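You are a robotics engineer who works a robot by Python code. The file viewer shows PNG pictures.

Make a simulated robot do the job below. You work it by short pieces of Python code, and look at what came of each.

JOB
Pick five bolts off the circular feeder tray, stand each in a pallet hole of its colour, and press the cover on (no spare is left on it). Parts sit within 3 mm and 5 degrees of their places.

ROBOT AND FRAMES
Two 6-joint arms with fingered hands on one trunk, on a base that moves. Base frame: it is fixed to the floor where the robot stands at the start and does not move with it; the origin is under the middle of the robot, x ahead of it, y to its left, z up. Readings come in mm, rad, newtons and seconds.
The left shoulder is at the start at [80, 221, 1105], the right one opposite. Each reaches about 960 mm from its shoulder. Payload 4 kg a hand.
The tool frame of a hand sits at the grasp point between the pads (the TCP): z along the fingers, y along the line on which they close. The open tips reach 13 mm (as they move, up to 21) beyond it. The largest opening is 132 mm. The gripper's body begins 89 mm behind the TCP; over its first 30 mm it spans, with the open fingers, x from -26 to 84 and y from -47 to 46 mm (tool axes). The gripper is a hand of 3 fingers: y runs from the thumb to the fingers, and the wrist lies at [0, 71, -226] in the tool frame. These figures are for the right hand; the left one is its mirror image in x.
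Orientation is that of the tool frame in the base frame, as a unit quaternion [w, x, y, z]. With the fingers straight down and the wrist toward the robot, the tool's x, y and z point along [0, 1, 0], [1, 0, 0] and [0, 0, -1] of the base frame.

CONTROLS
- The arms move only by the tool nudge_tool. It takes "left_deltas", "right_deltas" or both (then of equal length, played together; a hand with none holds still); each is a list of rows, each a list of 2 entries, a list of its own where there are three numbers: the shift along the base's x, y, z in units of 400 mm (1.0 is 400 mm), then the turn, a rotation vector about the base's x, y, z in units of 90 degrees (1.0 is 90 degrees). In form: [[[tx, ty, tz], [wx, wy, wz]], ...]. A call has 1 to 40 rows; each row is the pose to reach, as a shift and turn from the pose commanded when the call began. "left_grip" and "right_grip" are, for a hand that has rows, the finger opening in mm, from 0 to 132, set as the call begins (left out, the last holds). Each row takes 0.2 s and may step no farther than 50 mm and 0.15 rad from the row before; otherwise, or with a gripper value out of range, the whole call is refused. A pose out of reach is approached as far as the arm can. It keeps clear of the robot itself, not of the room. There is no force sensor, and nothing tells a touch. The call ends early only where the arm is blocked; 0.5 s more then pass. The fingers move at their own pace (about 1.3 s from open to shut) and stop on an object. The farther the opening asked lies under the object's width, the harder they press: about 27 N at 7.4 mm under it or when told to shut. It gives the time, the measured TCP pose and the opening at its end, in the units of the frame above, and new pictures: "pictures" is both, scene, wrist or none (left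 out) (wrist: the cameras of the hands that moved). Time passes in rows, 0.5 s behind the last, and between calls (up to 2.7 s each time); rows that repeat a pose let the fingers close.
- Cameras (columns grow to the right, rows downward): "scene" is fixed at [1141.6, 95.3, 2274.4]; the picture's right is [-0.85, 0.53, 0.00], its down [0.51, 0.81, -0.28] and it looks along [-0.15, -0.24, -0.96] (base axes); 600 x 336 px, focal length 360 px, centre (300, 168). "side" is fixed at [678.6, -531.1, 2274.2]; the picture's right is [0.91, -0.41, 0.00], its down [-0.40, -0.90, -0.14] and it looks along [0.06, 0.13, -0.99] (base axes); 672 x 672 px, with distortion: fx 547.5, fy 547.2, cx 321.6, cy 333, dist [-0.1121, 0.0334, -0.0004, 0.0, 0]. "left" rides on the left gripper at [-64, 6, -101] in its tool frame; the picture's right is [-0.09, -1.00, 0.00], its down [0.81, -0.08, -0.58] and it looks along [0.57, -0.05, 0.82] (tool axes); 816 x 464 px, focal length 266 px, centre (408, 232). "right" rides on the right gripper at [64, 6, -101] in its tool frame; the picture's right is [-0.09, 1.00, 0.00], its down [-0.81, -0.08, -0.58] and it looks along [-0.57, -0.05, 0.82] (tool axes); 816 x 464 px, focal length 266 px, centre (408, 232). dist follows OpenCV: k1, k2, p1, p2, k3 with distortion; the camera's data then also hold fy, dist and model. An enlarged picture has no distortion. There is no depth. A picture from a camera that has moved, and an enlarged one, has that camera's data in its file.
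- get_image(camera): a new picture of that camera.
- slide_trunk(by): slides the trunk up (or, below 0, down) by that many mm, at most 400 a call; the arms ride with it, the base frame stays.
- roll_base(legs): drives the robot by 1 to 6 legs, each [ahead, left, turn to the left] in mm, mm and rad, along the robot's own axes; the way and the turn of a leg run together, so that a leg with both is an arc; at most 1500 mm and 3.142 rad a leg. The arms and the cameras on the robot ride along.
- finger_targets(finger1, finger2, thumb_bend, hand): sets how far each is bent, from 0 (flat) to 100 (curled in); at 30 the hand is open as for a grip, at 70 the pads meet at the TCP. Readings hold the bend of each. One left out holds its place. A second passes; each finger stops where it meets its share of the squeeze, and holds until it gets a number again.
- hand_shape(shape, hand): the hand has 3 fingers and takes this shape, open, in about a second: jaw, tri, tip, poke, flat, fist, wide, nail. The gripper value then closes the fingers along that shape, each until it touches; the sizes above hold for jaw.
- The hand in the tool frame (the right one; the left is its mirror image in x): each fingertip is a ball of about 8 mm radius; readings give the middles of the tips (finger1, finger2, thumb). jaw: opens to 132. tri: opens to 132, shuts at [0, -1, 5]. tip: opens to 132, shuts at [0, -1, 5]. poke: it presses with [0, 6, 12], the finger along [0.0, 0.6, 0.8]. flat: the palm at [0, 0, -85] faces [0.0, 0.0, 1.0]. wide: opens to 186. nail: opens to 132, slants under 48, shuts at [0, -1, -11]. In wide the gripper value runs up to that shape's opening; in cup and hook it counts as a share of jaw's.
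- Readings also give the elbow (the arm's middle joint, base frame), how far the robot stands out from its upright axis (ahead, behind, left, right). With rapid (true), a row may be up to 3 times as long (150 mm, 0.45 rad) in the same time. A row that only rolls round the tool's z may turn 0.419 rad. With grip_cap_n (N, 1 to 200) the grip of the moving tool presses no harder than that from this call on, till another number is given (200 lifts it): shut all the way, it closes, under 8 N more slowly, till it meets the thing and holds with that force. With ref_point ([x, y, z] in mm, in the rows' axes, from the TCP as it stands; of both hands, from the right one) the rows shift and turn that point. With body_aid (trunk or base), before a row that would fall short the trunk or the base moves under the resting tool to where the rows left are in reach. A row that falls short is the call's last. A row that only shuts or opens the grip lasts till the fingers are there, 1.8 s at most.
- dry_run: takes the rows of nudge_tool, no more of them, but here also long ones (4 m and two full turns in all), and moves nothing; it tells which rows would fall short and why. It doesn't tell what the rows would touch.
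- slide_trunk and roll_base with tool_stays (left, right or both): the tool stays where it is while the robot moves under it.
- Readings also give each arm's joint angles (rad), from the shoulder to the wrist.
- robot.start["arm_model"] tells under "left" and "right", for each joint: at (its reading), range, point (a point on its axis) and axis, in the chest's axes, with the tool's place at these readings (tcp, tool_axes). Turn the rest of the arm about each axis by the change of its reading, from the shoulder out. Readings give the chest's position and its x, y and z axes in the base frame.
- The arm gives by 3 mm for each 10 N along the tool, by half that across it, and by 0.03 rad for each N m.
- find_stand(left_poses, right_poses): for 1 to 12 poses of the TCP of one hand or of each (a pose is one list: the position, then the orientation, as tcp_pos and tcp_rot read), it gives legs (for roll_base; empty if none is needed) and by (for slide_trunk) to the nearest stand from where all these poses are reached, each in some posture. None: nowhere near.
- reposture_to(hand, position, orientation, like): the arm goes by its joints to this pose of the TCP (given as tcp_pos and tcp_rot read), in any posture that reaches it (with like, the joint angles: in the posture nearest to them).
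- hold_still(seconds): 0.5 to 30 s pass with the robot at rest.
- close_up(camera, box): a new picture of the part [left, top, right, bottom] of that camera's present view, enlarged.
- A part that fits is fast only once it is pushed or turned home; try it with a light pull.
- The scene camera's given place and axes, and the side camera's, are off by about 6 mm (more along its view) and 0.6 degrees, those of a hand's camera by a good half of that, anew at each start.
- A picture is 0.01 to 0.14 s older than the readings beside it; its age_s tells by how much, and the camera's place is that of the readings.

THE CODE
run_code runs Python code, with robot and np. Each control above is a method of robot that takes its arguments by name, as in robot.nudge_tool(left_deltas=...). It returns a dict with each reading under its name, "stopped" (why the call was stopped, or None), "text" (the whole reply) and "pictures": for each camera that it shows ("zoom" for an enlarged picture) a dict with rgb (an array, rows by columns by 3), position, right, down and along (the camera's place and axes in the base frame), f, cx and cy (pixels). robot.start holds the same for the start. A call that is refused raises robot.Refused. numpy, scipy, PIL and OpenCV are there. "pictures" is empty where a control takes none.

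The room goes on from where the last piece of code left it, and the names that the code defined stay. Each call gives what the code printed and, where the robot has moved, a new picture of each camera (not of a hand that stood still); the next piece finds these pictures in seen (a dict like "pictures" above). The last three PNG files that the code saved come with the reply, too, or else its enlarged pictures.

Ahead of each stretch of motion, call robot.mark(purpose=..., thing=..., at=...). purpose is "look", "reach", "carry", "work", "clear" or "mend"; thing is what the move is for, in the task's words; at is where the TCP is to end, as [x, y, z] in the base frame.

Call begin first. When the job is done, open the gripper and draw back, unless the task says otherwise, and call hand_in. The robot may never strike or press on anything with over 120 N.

Request:
begin()

```text
The code runs in /workdir/runs/start0.
time_s: 0.0
left_tcp_pos: [283.0, 428.5, 560.5]
left_tcp_rot: [-0.004, 0.686, 0.685, 0.247]
left_grip_width: 131.7
left_shape: jaw
left_bend: [30.0, 30.0, 30.0]
left_fingertips: [[-11.9, 74.5, 4.7], [11.6, 74.5, 5.7], [0.1, -75.2, 3.4]]
left_joint angles: [0.579, -0.405, 0.0, 2.196, -0.487, -1.89, -0.586]
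left_elbow: [-16.5, 159.1, 745.5]
right_tcp_pos: [276.4, -198.0, 1178.0]
right_tcp_rot: [0.0, 0.707, 0.707, 0.0]
right_grip_width: 131.8
right_shape: jaw
right_bend: [30.0, 30.0, 30.0]
right_fingertips: [[12.1, 74.3, 5.3], [-12.3, 73.7, 4.8], [-0.1, -75.3, 4.4]]
right_joint angles: [-0.086, 1.401, 0.0, 2.178, -0.061, 2.007, 0.04]
right_elbow: [454.4, -192.5, 1079.7]
trunk travel left (down, up): [-357.0, 483.0]
robot x, y, heading: [-1.9, 1.7, -0.004]
stands out: [528.0, 290.0, 447.0, 298.0]
chest position: [1.6, -0.5, 1105.2]
chest axes: [[1.0, 0.0, -0.0018], [0.0, 1.0, -0.0002], [0.0018, 0.0002, 1.0]]
at 0 s; pictures: scene, right, left, side
```

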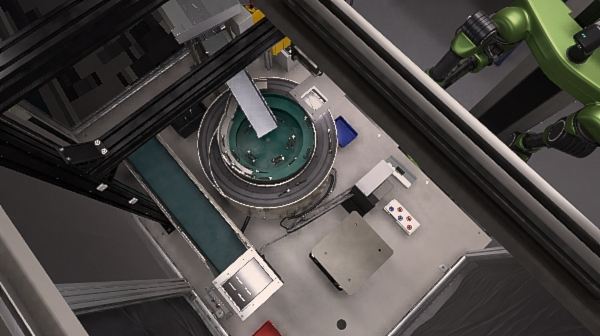

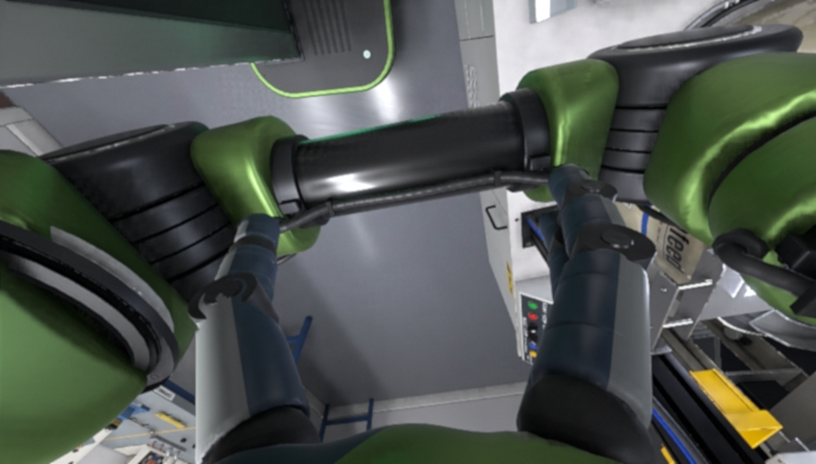

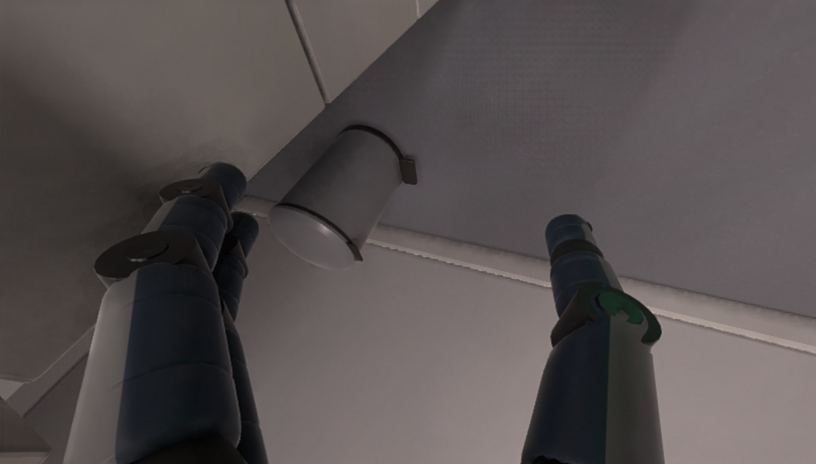

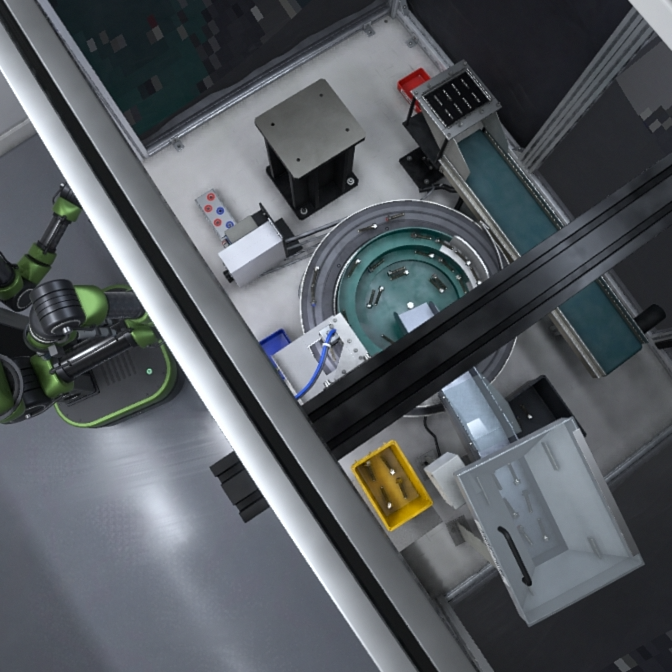

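```python
import pprint
print({k:(v if k not in('pictures','text') else None) for k,v in robot.start.items()})
from PIL import Image
def save(p,name): Image.fromarray(np.asarray(p['rgb']).astype(np.uint8)).save(name)
def cu(cam,box,name=None):
    r=robot.close_up(camera=cam,box=box); p=r['pictures']['zoom']
    if name: save(p,name)
    return p
z1=cu('side',[180,160,300,280],'z1.png')
z2=cu('side',[285,180,525,420],'z2.png')
z3=cu('scene',[180,60,440,260],'z3.png')
print({k:v for k,v in z1.items() if k!='rgb'},z1['rgb'].shape)
```

```text
{'stopped': None, 'text': None, 'time_s': 0.0, 'left_tcp_pos': [283.0, 428.5, 560.5], 'left_tcp_rot': [-0.004, 0.686, 0.685, 0.247], 'left_grip_width': 131.7, 'left_shape': 'jaw', 'left_bend': [30.0, 30.0, 30.0], 'left_fingertips': [[-11.9, 74.5, 4.7], [11.6, 74.5, 5.7], [0.1, -75.2, 3.4]], 'left_joint angles': [0.579, -0.405, 0.0, 2.196, -0.487, -1.89, -0.586], 'left_elbow': [-16.5, 159.1, 745.5], 'right_tcp_pos': [276.4, -198.0, 1178.0], 'right_tcp_rot': [0.0, 0.707, 0.707, 0.0], 'right_grip_width': 131.8, 'right_shape': 'jaw', 'right_bend': [30.0, 30.0, 30.0], 'right_fingertips': [[12.1, 74.3, 5.3], [-12.3, 73.7, 4.8], [-0.1, -75.3, 4.4]], 'right_joint angles': [-0.086, 1.401, 0.0, 2.178, -0.061, 2.007, 0.04], 'right_elbow': [454.4, -192.5, 1079.7], 'trunk travel left (down, up)': [-357.0, 483.0], 'robot x, y, heading': [-1.9, 1.7, -0.004], 'stands out': [528.0, 290.0, 447.0, 298.0], 'chest position': [1.6, -0.5, 1105.2], 'chest axes': [[1.0, 0.0, -0.0018], [0.0, 1.0, -0.0002], [0.0018, 0.0002, 1.0]], 'pictures': None, 'arm_model': {'left': {'at': [0.57927, -0.40527, 0.0, 2.1951, -0.48642, -1.89072, -0.58556], 'range': [[-1.8675, 1.8675], [-1.15192, 2.16421], [0.0, 0.0], [0.03491, 2.56563], [-2.86234, 2.86234], [-2.00713, 2.00713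], [-3.00197, 3.00197]], 'point': [[77.8, 220.6, 103.9], [78.0, 220.6, 0.3], [41.1, 196.4, -103.1], [-15.9, 158.9, -359.4], [80.4, 221.8, -372.5], [270.3, 346.1, -321.6], [246.1, 367.3, -383.7]], 'axis': [[-0.0018, -0.0002, 1.0], [0.5474, -0.8369, 0.0008], [0.0, 0.0, 0.0], [0.5474, -0.8369, 0.0008], [-0.8165, -0.5342, -0.219], [0.5697, -0.6841, -0.4553], [0.3455, -0.3033, 0.888]], 'slides': [False, False, False, False, False, False, False], 'tcp': [280.0, 428.2, -543.1], 'tool_axes': [[-0.0626, 0.9368, 0.3443], [0.9394, -0.0612, 0.3374], [0.3372, 0.3446, -0.8761]]}, 'right': {'at': [-0.08587, 1.40098, 0.0, 2.17782, -0.06109, 2.0073, 0.03997], 'range': [[-1.8675, 1.8675], [-1.15192, 2.16421], [0.0, 0.0], [0.03491, 2.56563], [-2.86234, 2.86234], [-2.00713, 2.00713], [-3.00197, 3.00197]], 'point': [[77.8, -221.1, 103.8], [78.0, -221.0, 0.2], [188.5, -211.5, -18.6], [452.7, -188.8, -25.1], [440.6, -189.8, 90.1], [342.1, -198.3, 300.6], [297.2, -198.3, 246.9]], 'axis': [[0.0018, 0.0002, -1.0], [0.0857, -0.9963, 0.0], [0.0, 0.0, 0.0], [0.0857, -0.9963, 0.0], [-0.4235, -0.0365, 0.9052], [0.0306, -0.9992, -0.026], [-0.6415, 0.0003, -0.7671]], 'slides': [False, False, False, False, False, False, False], 'tcp': [271.7, -198.3, 74.9], 'tool_axes': [[0.0001, 1.0, 0.0003], [1.0, -0.0001, 0.0017], [0.0017, 0.0003, -1.0]]}}}
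{'position': array([ 678.6, -531.1, 2274.2]), 'right': array([ 0.9142, -0.4052,  0.    ]), 'down': array([-0.401 , -0.9048, -0.1433]), 'along': array([ 0.0581,  0.131 , -0.9897]), 'f': 2986.5, 'cx': 788.3, 'cy': 961.4, 'age_s': 0.049} (672, 672, 3)
at 0 s; pictures: z1.png, z2.png, z3.png
```

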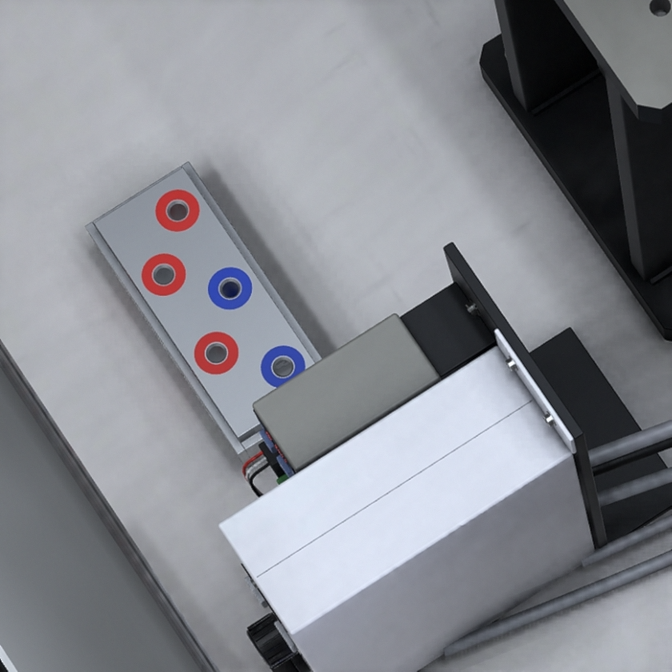

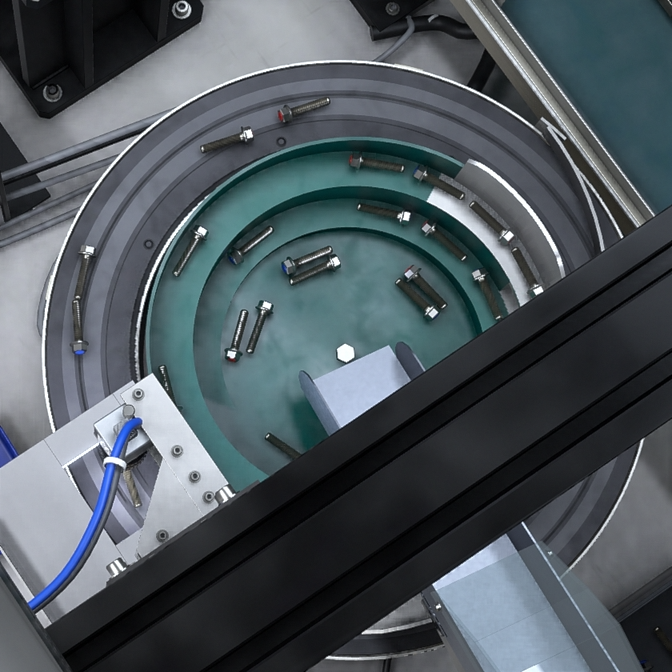

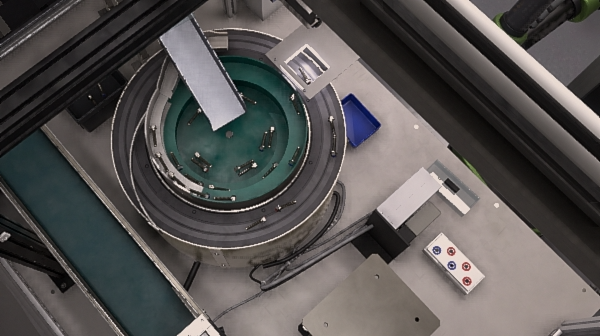

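```python
z1=cu('scene',[350,145,450,245],'z1.png')
z2=cu('scene',[215,90,345,215],'z2.png')
z3=cu('side',[130,130,370,370],'z3.png')
print(z1['rgb'].shape)
```

```text
(336, 600, 3)
at 0 s; pictures: z1.png, z2.png, z3.png
```

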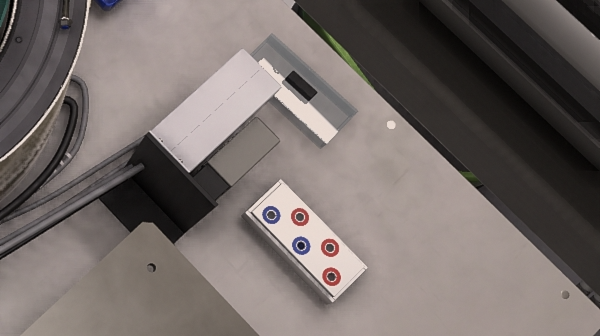

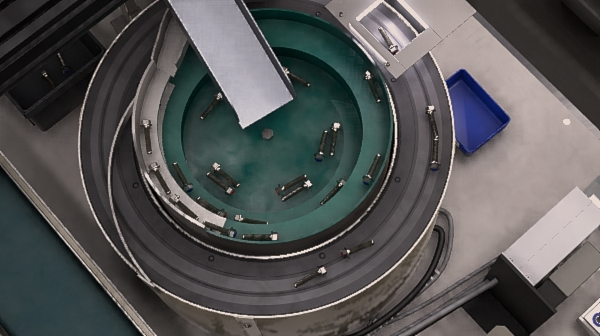

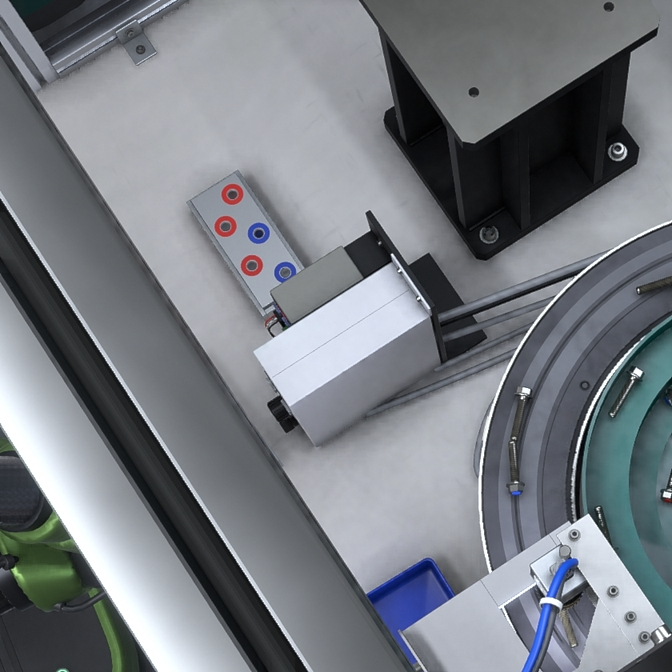

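```python
z1=cu('scene',[375,146,435,192],'z1.png')
z2=cu('scene',[370,190,440,242],'z2.png')
z3=cu('side',[300,190,420,310],'z3.png')
print(z1['rgb'].shape,z1['f'])
```

```text
(336, 600, 3) 2627.2
at 0 s; pictures: z1.png, z2.png, z3.png
```

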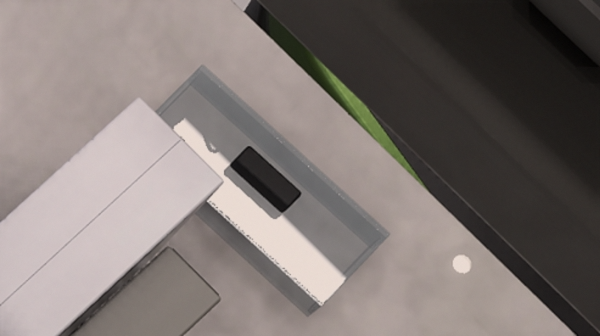

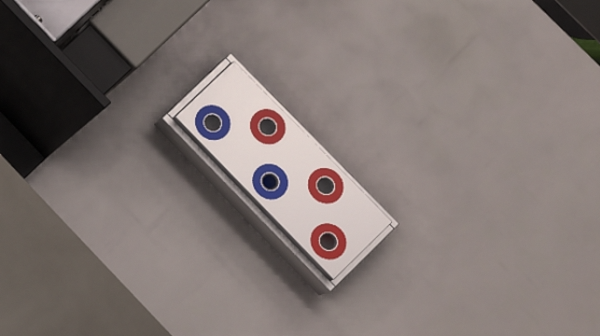

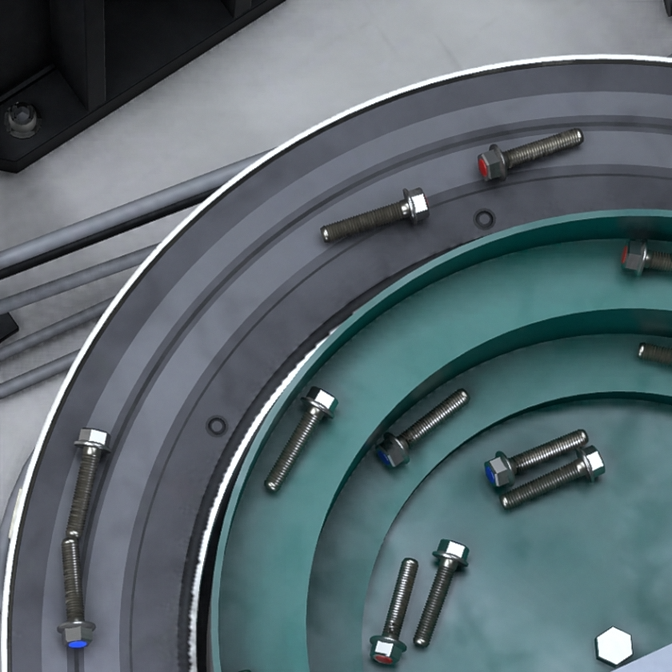

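```python
z1=cu('side',[190,185,250,245],'z1.png')
z2=cu('side',[400,195,520,315],'z2.png')
z3=cu('side',[275,290,395,410],'z3.png')
print(z1['rgb'].shape,z1['f'])
```

```text
(672, 672, 3) 5959.7
at 0 s; pictures: z1.png, z2.png, z3.png
```

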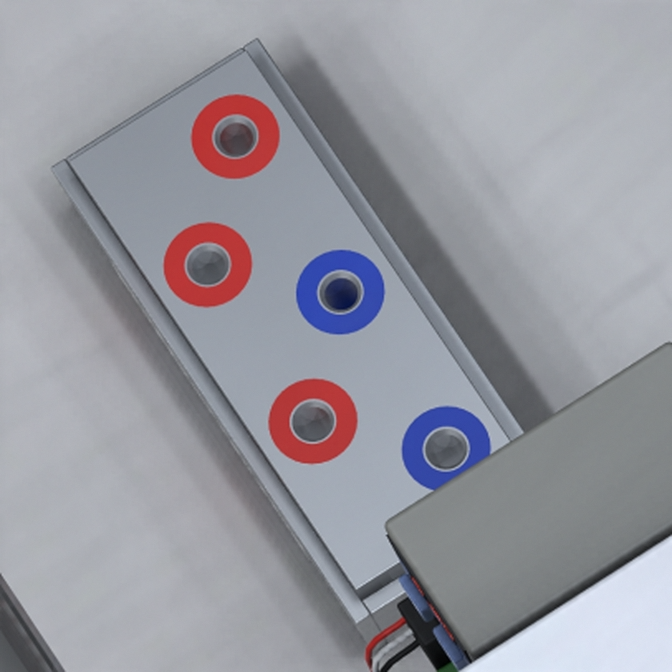

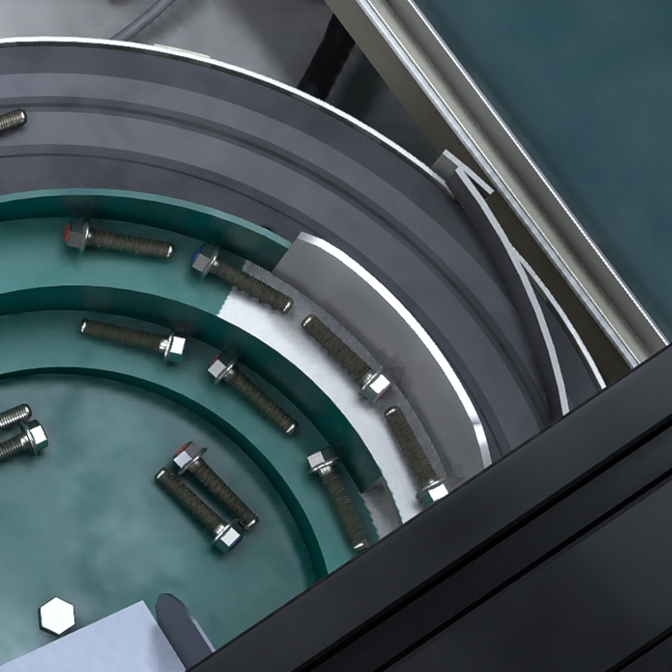

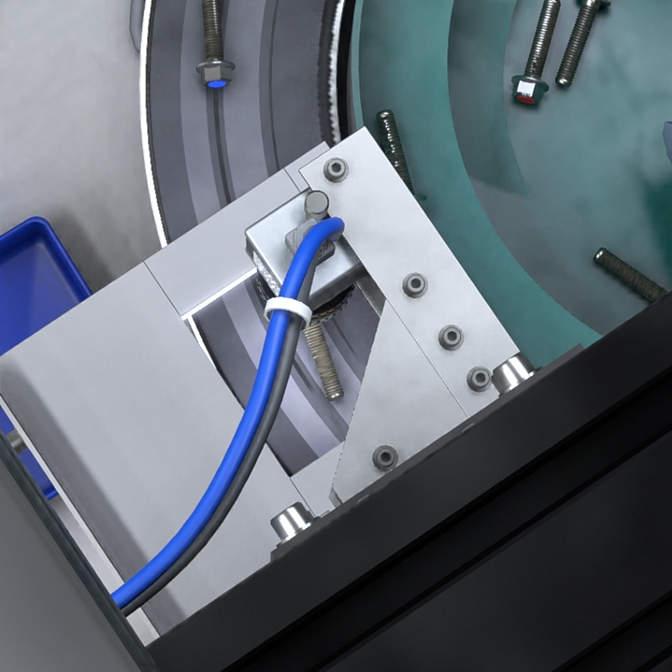

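```python
z1=cu('scene',[245,160,335,210],'z1.png')
z2=cu('scene',[270,115,360,175],'z2.png')
z3=cu('scene',[260,75,350,130],'z3.png')
print(z1['rgb'].shape,z1['f'])
```

```text
(336, 600, 3) 2397.9
at 0 s; pictures: z1.png, z2.png, z3.png
```

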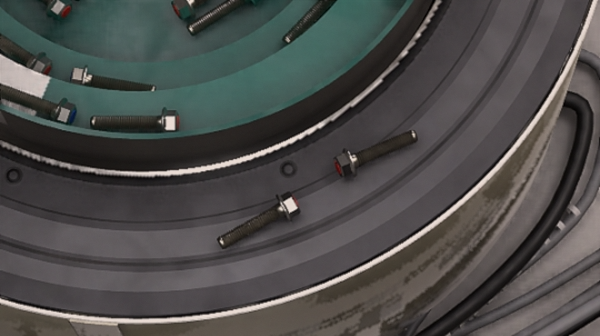

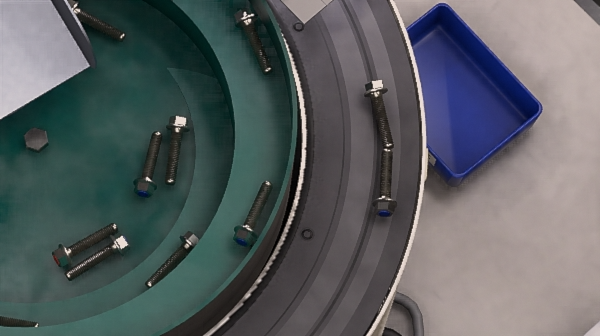

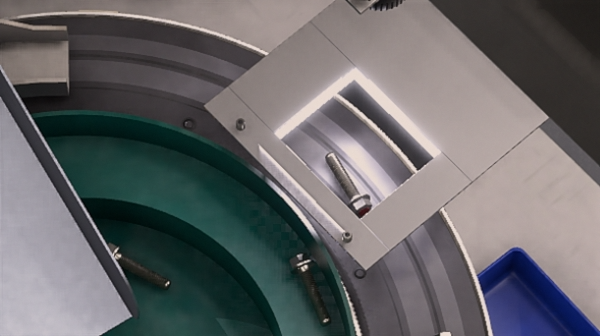

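```python
import cv2
def ray(p,u,v):
    d=np.array(p['along'])+ (u-p['cx'])/p['f']*np.array(p['right'])+(v-p['cy'])/p.get('fy',p['f'])*np.array(p['down'])
    if p.get('dist') is not None and np.any(np.array(p['dist'])!=0):
        K=np.array([[p['f'],0,p['cx']],[0,p.get('fy',p['f']),p['cy']],[0,0,1.]])
        xy=cv2.undistortPoints(np.array([[[u,v]]],float),K,np.array(p['dist'],float)).ravel()
        d=np.array(p['along'])+xy[0]*np.array(p['right'])+xy[1]*np.array(p['down'])
    return np.array(p['position'],float),d/np.linalg.norm(d)
def tri(*obs):
    A=np.zeros((3,3));b=np.zeros(3);rs=[ray(*o) for o in obs]
    for o,d in rs:
        M=np.eye(3)-np.outer(d,d);A+=M;b+=M@o
    X=np.linalg.solve(A,b)
    return X,[round(float(np.linalg.norm(np.cross(X-o,d))),1) for o,d in rs]
def onz(p,u,v,z):
    o,d=ray(p,u,v);return o+d*(z-o[2])/d[2]
def proj(p,X):
    X=np.array(X,float)-np.array(p['position']);z=X@np.array(p['along'])
    x=X@np.array(p['right'])/z;y=X@np.array(p['down'])/z
    if p.get('dist') is not None:
        k1,k2,p1,p2,k3=p['dist'];r2=x*x+y*y;s=1+k1*r2+k2*r2*r2+k3*r2**3
        x,y=x*s+2*p1*x*y+p2*(r2+2*x*x),y*s+p1*(r2+2*y*y)+2*p2*x*y
    return np.array([p['cx']+p['f']*x,p['cy']+p.get('fy',p['f'])*y])
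np.set_printoptions(precision=1,suppress=True,linewidth=150)
sp=cu('side',[190,185,250,245]); cp=cu('scene',[370,190,440,242])
for n,a,b in [('R far',(235,136),(328,241)),('R mid',(207.5,264.5),(325.5,186)),('B mid',(340,292),(270,181)),('R near',(313,421),(267.5,127)),('B',(446,448),(212.5,122.5)),('c1',(52,166),(398,225)),('c2',(259,39),(331,290))]:
    print(n,*tri((sp,*a),(cp,*b)))
sb=cu('side',[300,190,420,310]); cb=cu('scene',[245,160,335,210]); cb2=cu('scene',[270,115,360,175])
for n,a,c,b in [('red1 head',(484,166),cb,(297,203)),('red1 tip',(581,135),cb,(220,243)),('red2 head',(426,203),cb,(338,167)),('red2 tip',(322,234),cb,(416,134)),
  ('blue1 head',(77,643),cb2,(374,82)),('blue1 tip',(70,537),cb2,(390,147)),('blue2 head',(94,430),cb2,(384,213)),('blue2 tip',(75,538),cb2,(388,151)),('center',(613,645),cb2,(36,139)),('screw',(217,426),cb2,(307,234)),('screw2',(484,218),cb,(288,169))]:
    print(n,*tri((sb,*a),(c,*b)))
S=robot.start['pictures']['side'];C=robot.start['pictures']['scene']
print({k:v for k,v in S.items() if k!='rgb'})
```

```text
R far [636.3 191.8 704.9] [5.0, 5.0]
R mid [615.2 161.2 703.7] [4.8, 4.8]
B mid [645.6 138.5 705.3] [4.8, 4.8]
R near [624.7 107.9 704. ] [4.7, 4.7]
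B [655.1  85.5 705.5] [4.7, 4.7]
c1 [586.3 209.  694.6] [5.0, 5.0]
c2 [652.4 219.2 697.3] [4.4, 4.4]
red1 head [1018.6 -167.8  985.8] [2.7, 2.7]
red1 tip [1065.5 -171.6  982.5] [3.1, 3.1]
red2 head [ 988.4 -173.   985.2] [3.1, 3.1]
red2 tip [ 941.1 -166.5  981.9] [3.3, 3.3]
blue1 head [ 766.8 -291.9  984.9] [3.0, 3.0]
blue1 tip [ 783.1 -247.1  982.6] [2.9, 2.9]
blue2 head [ 812.6 -208.5  985.1] [3.8, 3.8]
blue2 tip [ 784.9 -247.   977.6] [2.4, 2.4]
center [ 983.  -385.2  968.9] [3.2, 3.2]
screw [ 863.4 -226.2  976.1] [3.2, 3.2]
screw2 [1011.2 -188.   977.9] [3.5, 3.5]
{'position': array([ 678.6, -531.1, 2274.2]), 'right': array([ 0.9, -0.4,  0. ]), 'down': array([-0.4, -0.9, -0.1]), 'along': array([ 0.1,  0.1, -1. ]), 'f': 547.5, 'cx': 321.6, 'cy': 333.0, 'fy': 547.2, 'dist': array([-0.1,  0. , -0. ,  0. ,  0. ]), 'model': 'radial', 'age_s': 0.049}
at 0 s; pictures: 019_zoom.png, 020_zoom.png, 021_zoom.png
```

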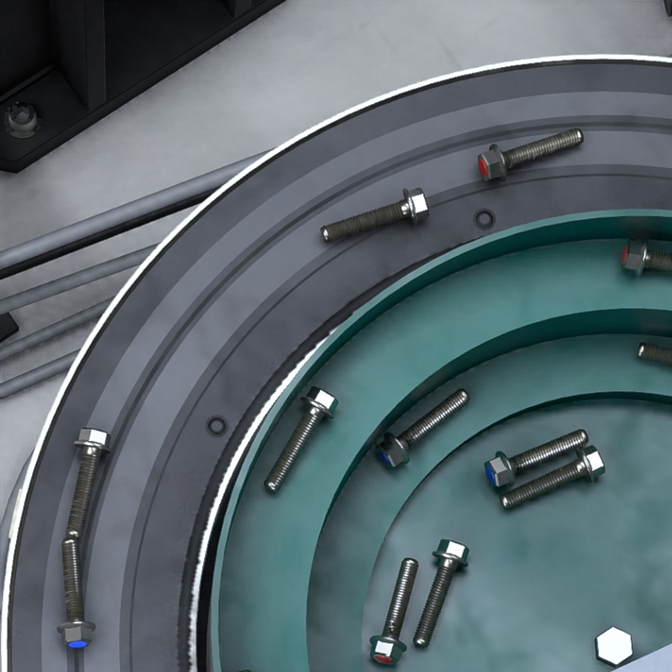

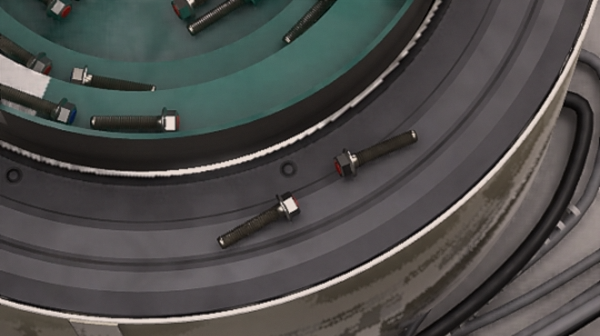

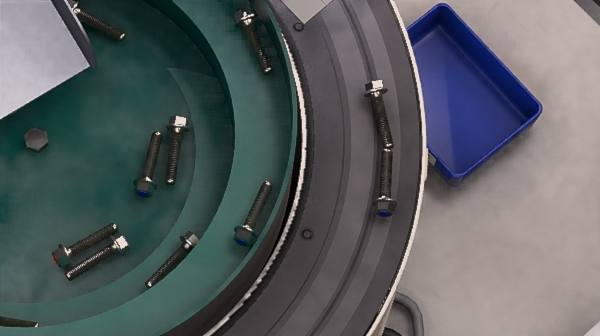

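```python
zA=cu('side',[0,0,400,400],'z1.png')
zB=cu('side',[150,270,550,670],'z2.png')
zC=cu('scene',[180,0,480,168],'z3.png')
```

```text
at 0 s; pictures: z1.png, z2.png, z3.png
```

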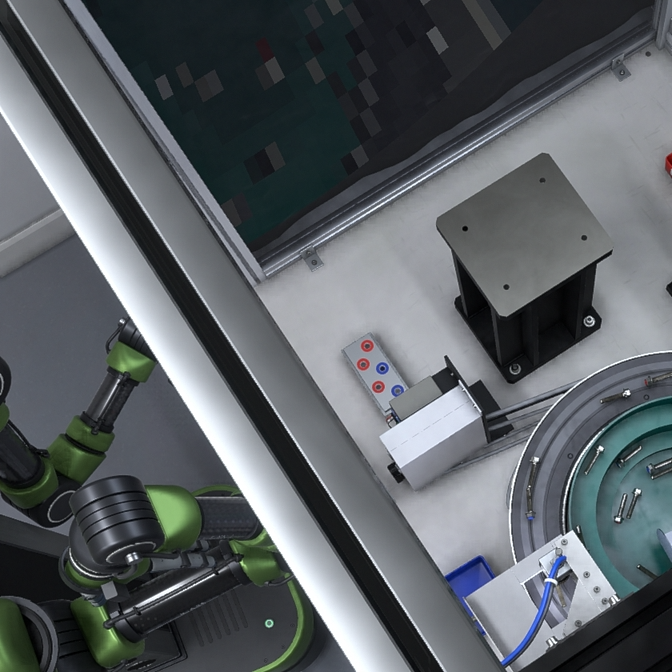

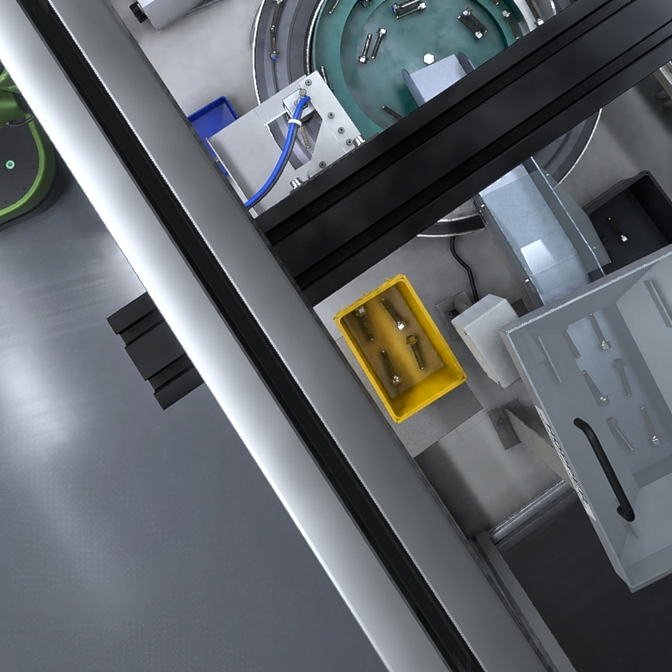

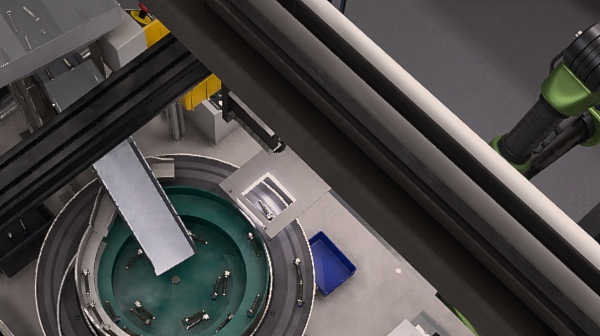

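```python
zD=cu('scene',[300,140,600,308],'z1.png')
zE=cu('scene',[220,0,360,130],'z2.png')
zF=cu('scene',[380,0,600,190],'z3.png')
```

```text
at 0 s; pictures: z1.png, z2.png, z3.png
```

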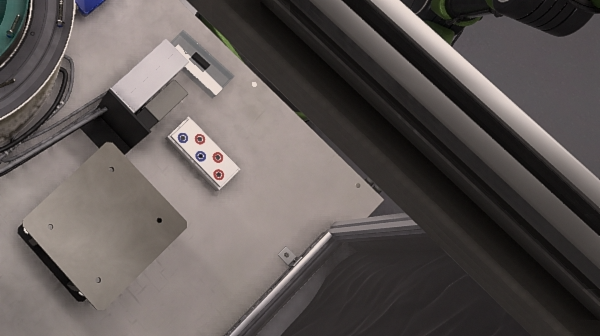

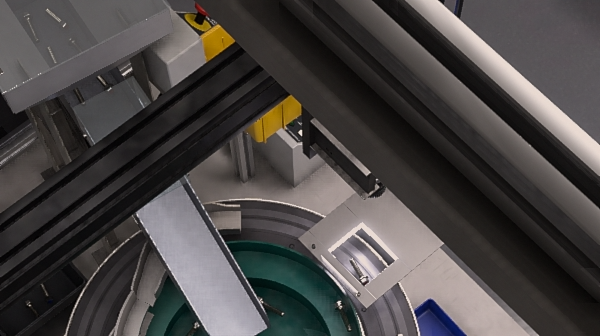

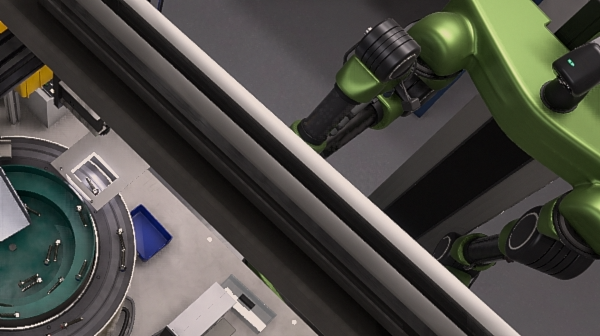

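```python
s1=cu('side',[180,160,300,280]); c1=cu('scene',[350,145,450,245]); s3=cu('side',[130,130,370,370]); cc=cu('scene',[375,146,435,192])
s4=cu('side',[275,290,395,410]); c4=cu('scene',[260,75,350,130])
for n,a,b in [('box top front-left',(s1,219,524),(c1,282,86)),('box top front-right',(s1,300,643),(c1,244,49)),('box top back-left',(s1,497,346),(c1,188,172)),('box top back right',(s1,575,455),(c1,149,133)),
 ('grey fl',(s1,254,402),(c1,280,141)),('grey bl',(s1,398,314),(c1,229,188)),('black plate corner',(s1,452,242),(c1,217,204)),
 ('ped hole',(s3,474,92),(c1,152,267)),('ped corner',(s3,466,142),(c1,149,222)),
 ('window corner a',(s4,183,316),(c4,442,152)),('plate corner',(s4,326,143),(c4,360,273)),('plate seam',(s4,146,261),(c4,474,181)),('window bolt tip',(s4,336,395),(c4,330,155)),
 ('bluebin',(s4,38,216),(cb2,543,108)),
 ('bracket',(zA,313,262),(zD,287,254)),('corner post',(zA,263,278),(zD,331,234)),
 ('ped h2',(zA,465,229),(zD,159,220)),('ped h3',(zA,542,180),(zD,99,280)),
 ('chute L',(s4,666,122),(cb2,94,67)),
 ]:
    print(n,*tri(a,b))
for z in (660,670,680):
    print(z,'table edge',onz(zD,187,0,z),onz(zD,384,200,z),onz(zD,254,84,z),onz(zD,358,186,z))
for z in (670,700,720):
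  print(z,'cover',[onz(cc,*p,z) for p in [(203,65),(390,234),(311,316),(247,146),(301,195),(283,213),(229,165)]])
```

```text
box top front-left [597.6 -35.1 857. ] [3.8, 3.8]
box top front-right [ 608.  -101.2  846.5] [0.7, 0.7]
box top back-left [757.4  -8.2 861.3] [3.7, 3.7]
box top back right [769.8 -73.2 858.4] [2.6, 2.6]
grey fl [636.9  18.8 847.5] [4.1, 4.1]
grey bl [720.7  33.3 842.4] [5.0, 5.0]
black plate corner [756.5  42.1 881.6] [3.2, 3.2]
ped hole [882.6  64.8 984.7] [3.4, 3.4]
ped corner [857.2  23.6 983.6] [3.9, 3.9]
window corner a [ 711.5 -382.7 1024.4] [2.1, 2.1]
plate corner [ 796.9 -341.1 1020.7] [4.1, 4.1]
plate seam [ 706.3 -355.4 1025.3] [1.6, 1.6]
window bolt tip [ 759.  -435.3  981.9] [2.8, 2.8]
bluebin [ 650.1 -268.9  835.7] [27.1, 27.1]
bracket [604.3 407.6 676.7] [6.1, 6.1]
corner post [497.7 424.7 667.6] [2.1, 2.1]
ped h2 [862.1 182.6 981.9] [4.1, 4.1]
ped h3 [1008.7  209.3  984.3] [3.6, 3.6]
chute L [ 929.8 -389.9 1019.9] [3.3, 3.3]
660 table edge [ 440.3 -181.3  660. ] [350.7 430.4 660. ] [431.8  68.1 660. ] [379.5 376.2 660. ]
670 table edge [ 444.7 -179.6  670. ] [355.6 428.3 670. ] [436.2  68.3 670. ] [384.3 374.5 670. ]
680 table edge [ 449.  -177.9  680. ] [360.5 426.2 680. ] [440.6  68.5 680. ] [389.  372.7 680. ]
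670 cover [array([ 495.9, -123.8,  670. ]), array([462.3,  29.7, 670. ]), array([536.4,  45.7, 670. ]), array([504.2, -64.9, 670. ]), array([494.5, -20.6, 670. ]), array([511.3, -17.2, 670. ]), array([521.4, -60.9, 670. ])]
700 cover [array([ 507.9, -119.7,  700. ]), array([475. ,  30.9, 700. ]), array([547.7,  46.7, 700. ]), array([516.2, -61.9, 700. ]), array([506.6, -18.5, 700. ]), array([523.1, -15.1, 700. ]), array([533. , -57.9, 700. ])]
720 cover [array([ 516. , -116.9,  720. ]), array([483.5,  31.7, 720. ]), array([555.2,  47.3, 720. ]), array([524.1, -60. , 720. ]), array([514.7, -17. , 720. ]), array([530.9, -13.7, 720. ]), array([540.8, -56. , 720. ])]
at 0 s; pictures: 031_zoom.png, 032_zoom.png, 033_zoom.png
```

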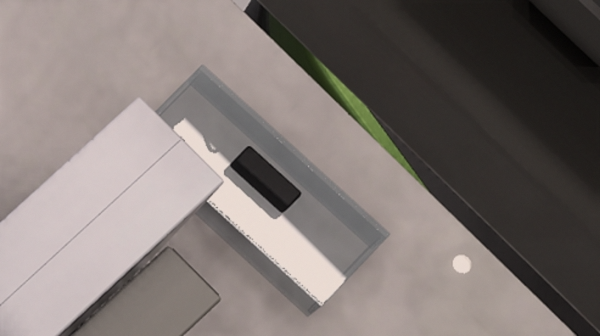

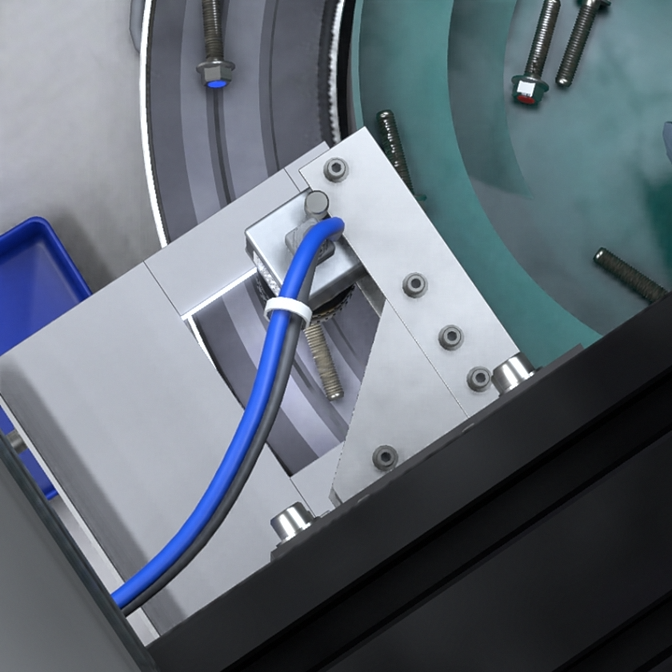

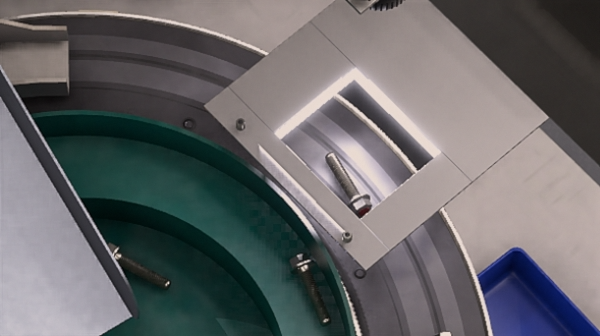

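```python
def plane(p,a,b):
    o,d1=ray(p,*a);_,d2=ray(p,*b);n=np.cross(d1,d2);n/=np.linalg.norm(n);return n,n@o
def line_at(P,Q,ax,val):
    e=np.zeros(3);e[ax]=1
    return np.linalg.solve(np.array([P[0],Q[0],e]),np.array([P[1],Q[1],val]))
# front beam inner edge
P=plane(zA,(65,0),(510,672));Q=plane(zD,(187,0),(560,336))
print('front beam inner',line_at(P,Q,1,-300),line_at(P,Q,1,200))
P=plane(zA,(0,103),(368,672));Q=plane(zF,(148,0),(519,336))
print('front beam outer',line_at(P,Q,1,-300),line_at(P,Q,1,200))
# black beam edges
P=plane(S,(305,405),(672,160));Q=plane(zE,(0,297),(290,95))
print('black beam +y edge',line_at(P,Q,0,750),line_at(P,Q,0,1100))
P=plane(S,(338,450),(672,222));Q=plane(zE,(0,210),(235,43))
print('black beam -y edge',line_at(P,Q,0,750),line_at(P,Q,0,1100))
print('lens',tri((s4,310,300),(zE,377,187)))
for z in (1150,1200,1250,1300,1400,1500): print(z,onz(s4,366,127,z),onz(s4,246,233,z),onz(zE,377,187,z))
zG=cu('scene',[280,25,340,85],'z1.png')
zH=cu('side',[260,300,380,420],'z2.png')
zI=cu('scene',[0,0,300,200],'z3.png')
```

```text
front beam inner [ 608.  -300.   962.5] [ 520.5  200.  1002.5]
front beam outer [ 467.5 -300.  1218.3] [ 373.4  200.  1201.2]
black beam +y edge [ 750.  -494.6 1372.8] [1100.  -437.6 1394.4]
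black beam -y edge [ 750.  -585.7 1382.2] [1100.  -528.8 1387.4]
lens (array([ 746.3, -414.8, 1207.9]), [2.6, 2.6])
1150 [ 797.9 -359.1 1150. ] [ 740.6 -377.5 1150. ] [ 722.6 -440.9 1150. ]
1200 [ 792.6 -366.7 1200. ] [ 737.9 -384.4 1200. ] [ 741.3 -417.1 1200. ]
1250 [ 787.3 -374.4 1250. ] [ 735.1 -391.2 1250. ] [ 759.9 -393.2 1250. ]
1300 [ 782. -382. 1300.] [ 732.4 -398.  1300. ] [ 778.5 -369.4 1300. ]
1400 [ 771.4 -397.3 1400. ] [ 726.8 -411.7 1400. ] [ 815.8 -321.7 1400. ]
1500 [ 760.8 -412.6 1500. ] [ 721.3 -425.3 1500. ] [ 853. -274. 1500.]
at 0 s; pictures: z1.png, z2.png, z3.png
```

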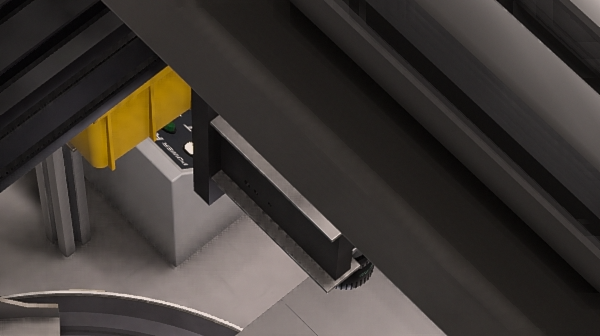

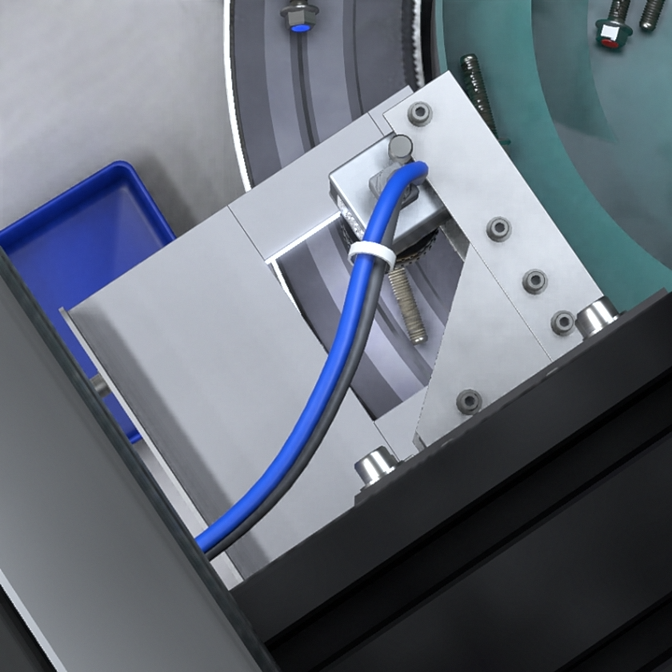

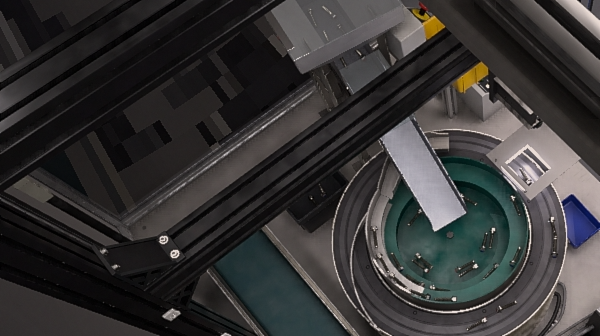

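```python
r1=cu('right',[440,0,816,214],'z1.png')
r2=cu('right',[440,200,816,464],'z2.png')
r3=cu('side',[520,0,672,200],'z3.png')
print({k:v for k,v in r1.items() if k!='rgb'})
```

```text
{'position': array([ 282.7, -133.1, 1280.3]), 'right': array([ 1. , -0.1, -0. ]), 'down': array([-0.1, -0.8,  0.6]), 'along': array([-0.1, -0.6, -0.8]), 'f': 577.4, 'cx': -68.6, 'cy': 503.0, 'age_s': 0.055}
at 0 s; pictures: z1.png, z2.png, z3.png
```

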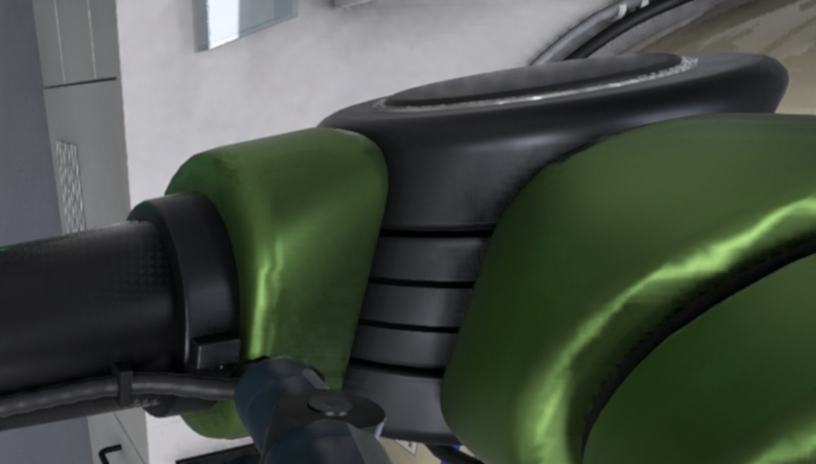

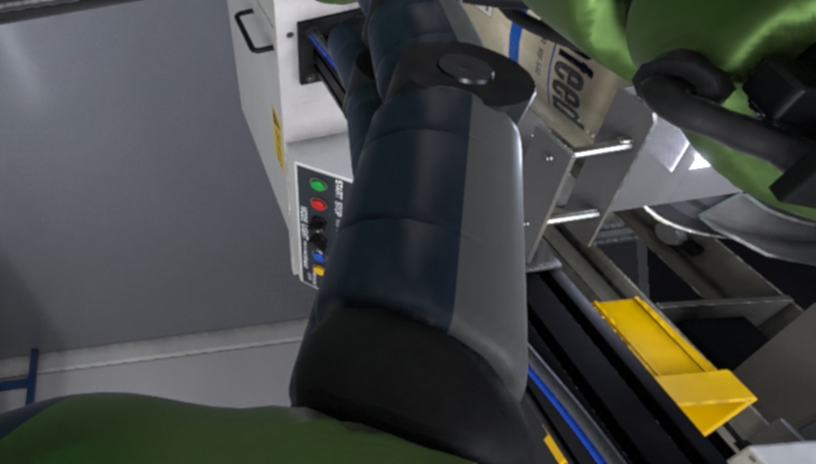

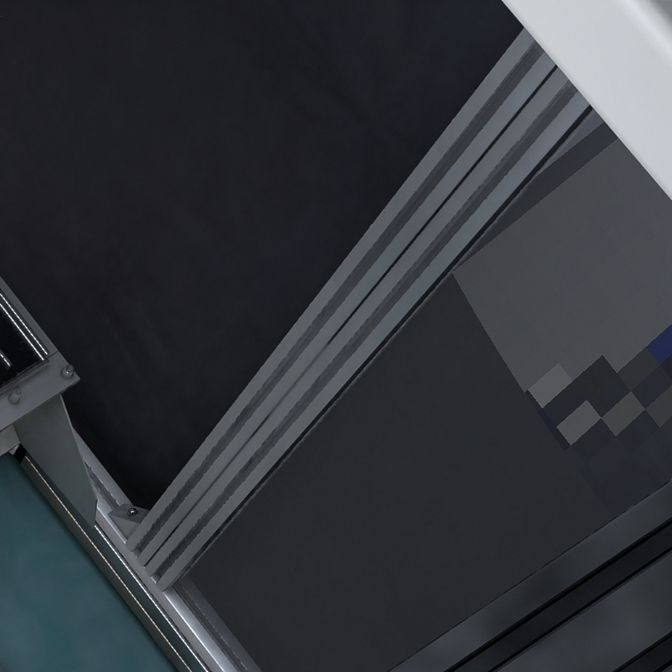

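```python
s5=cu('side',[400,195,520,315]); c5=cu('scene',[215,125,305,180],'z1.png')
s6=cu('side',[335,255,395,315],'z2.png'); s7=cu('side',[395,215,455,275],'z3.png')
for n,a,b in [('a head',(sb,322,391),(cb2,243,241)),('a tip',(sb,271,488),(cb2,268,184)),('b head',(sb,385,456),(cb2,193,234)),('b tip',(sb,464,395),(cb2,149,284)),
 ('c head',(sb,491,474),(cb2,127,242)),('c tip',(sb,584,436),(cb2,68,274)),('d head',(sb,602,461),(cb2,57,258)),('d tip',(sb,504,503),(cb2,115,228)),
 ('e head',(sb,384,659),(cb2,179,118)),('e tip',(sb,410,562),(cb2,170,182)),('f head',(sb,454,545),(cb2,143,193)),('f tip',(sb,421,643),(cb2,157,134)),
 ('g tip',(s4,385,113),(cb2,268,69)),('h tip',(s4,598,254),(cb2,123,37)),
 ('i head',(s5,68,235),(cb,177,121)),('i tip',(s5,171,252),(cb,92,122)),('k tip',(s5,83,326),(cb,155,88)),('k head',(s5,184,348),(cb,73,74)),
 ]:
    print(n,*tri(a,b))
for z in (250,350): print('base front',onz(S,176,372,z),onz(S,150,405,z),onz(S,75,428,z),onz(S,57,400,z))
```

```text
a head [ 907.6 -237.3 1004.5] [3.5, 3.5]
a tip [ 870.6 -265.2  995. ] [2.9, 2.9]
b head [ 927.3 -268.1  971.1] [4.1, 4.1]
b tip [ 971.3 -255.5  966.4] [3.2, 3.2]
c head [ 968.  -291.4  959.3] [2.5, 2.5]
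c tip [1013.7 -292.8  959.8] [3.0, 3.0]
d head [1015.  -306.4  962. ] [2.2, 2.2]
d tip [ 968.9 -305.3  955.4] [2.9, 2.9]
e head [ 889.7 -348.9  960.4] [3.1, 3.1]
e tip [ 919.2 -313.2  956.8] [3.1, 3.1]
f head [ 939.7 -314.9  960.8] [3.3, 3.3]
f tip [ 908.3 -348.4  956.3] [3.0, 3.0]
g tip [ 826.4 -335.   996.4] [2.8, 2.8]
h tip [ 890.3 -423.5  956.4] [2.9, 2.9]
i head [1051.8 -236.5 1008.6] [3.2, 3.2]
i tip [1091.2 -261.4 1005.6] [3.2, 3.2]
k tip [1050.1 -269.3  972.2] [2.9, 2.9]
k head [1085.4 -298.6  979.7] [3.0, 3.0]
base front [ 241.5 -177.6  250. ] [ 105.4 -252.2  250. ] [-190.7 -218.1  250. ] [-218.5  -92.6  250. ]
base front [ 263.1 -195.1  350. ] [ 133.7 -266.   350. ] [-147.7 -233.5  350. ] [-174.2 -114.2  350. ]
at 0 s; pictures: z1.png, z2.png, z3.png
```

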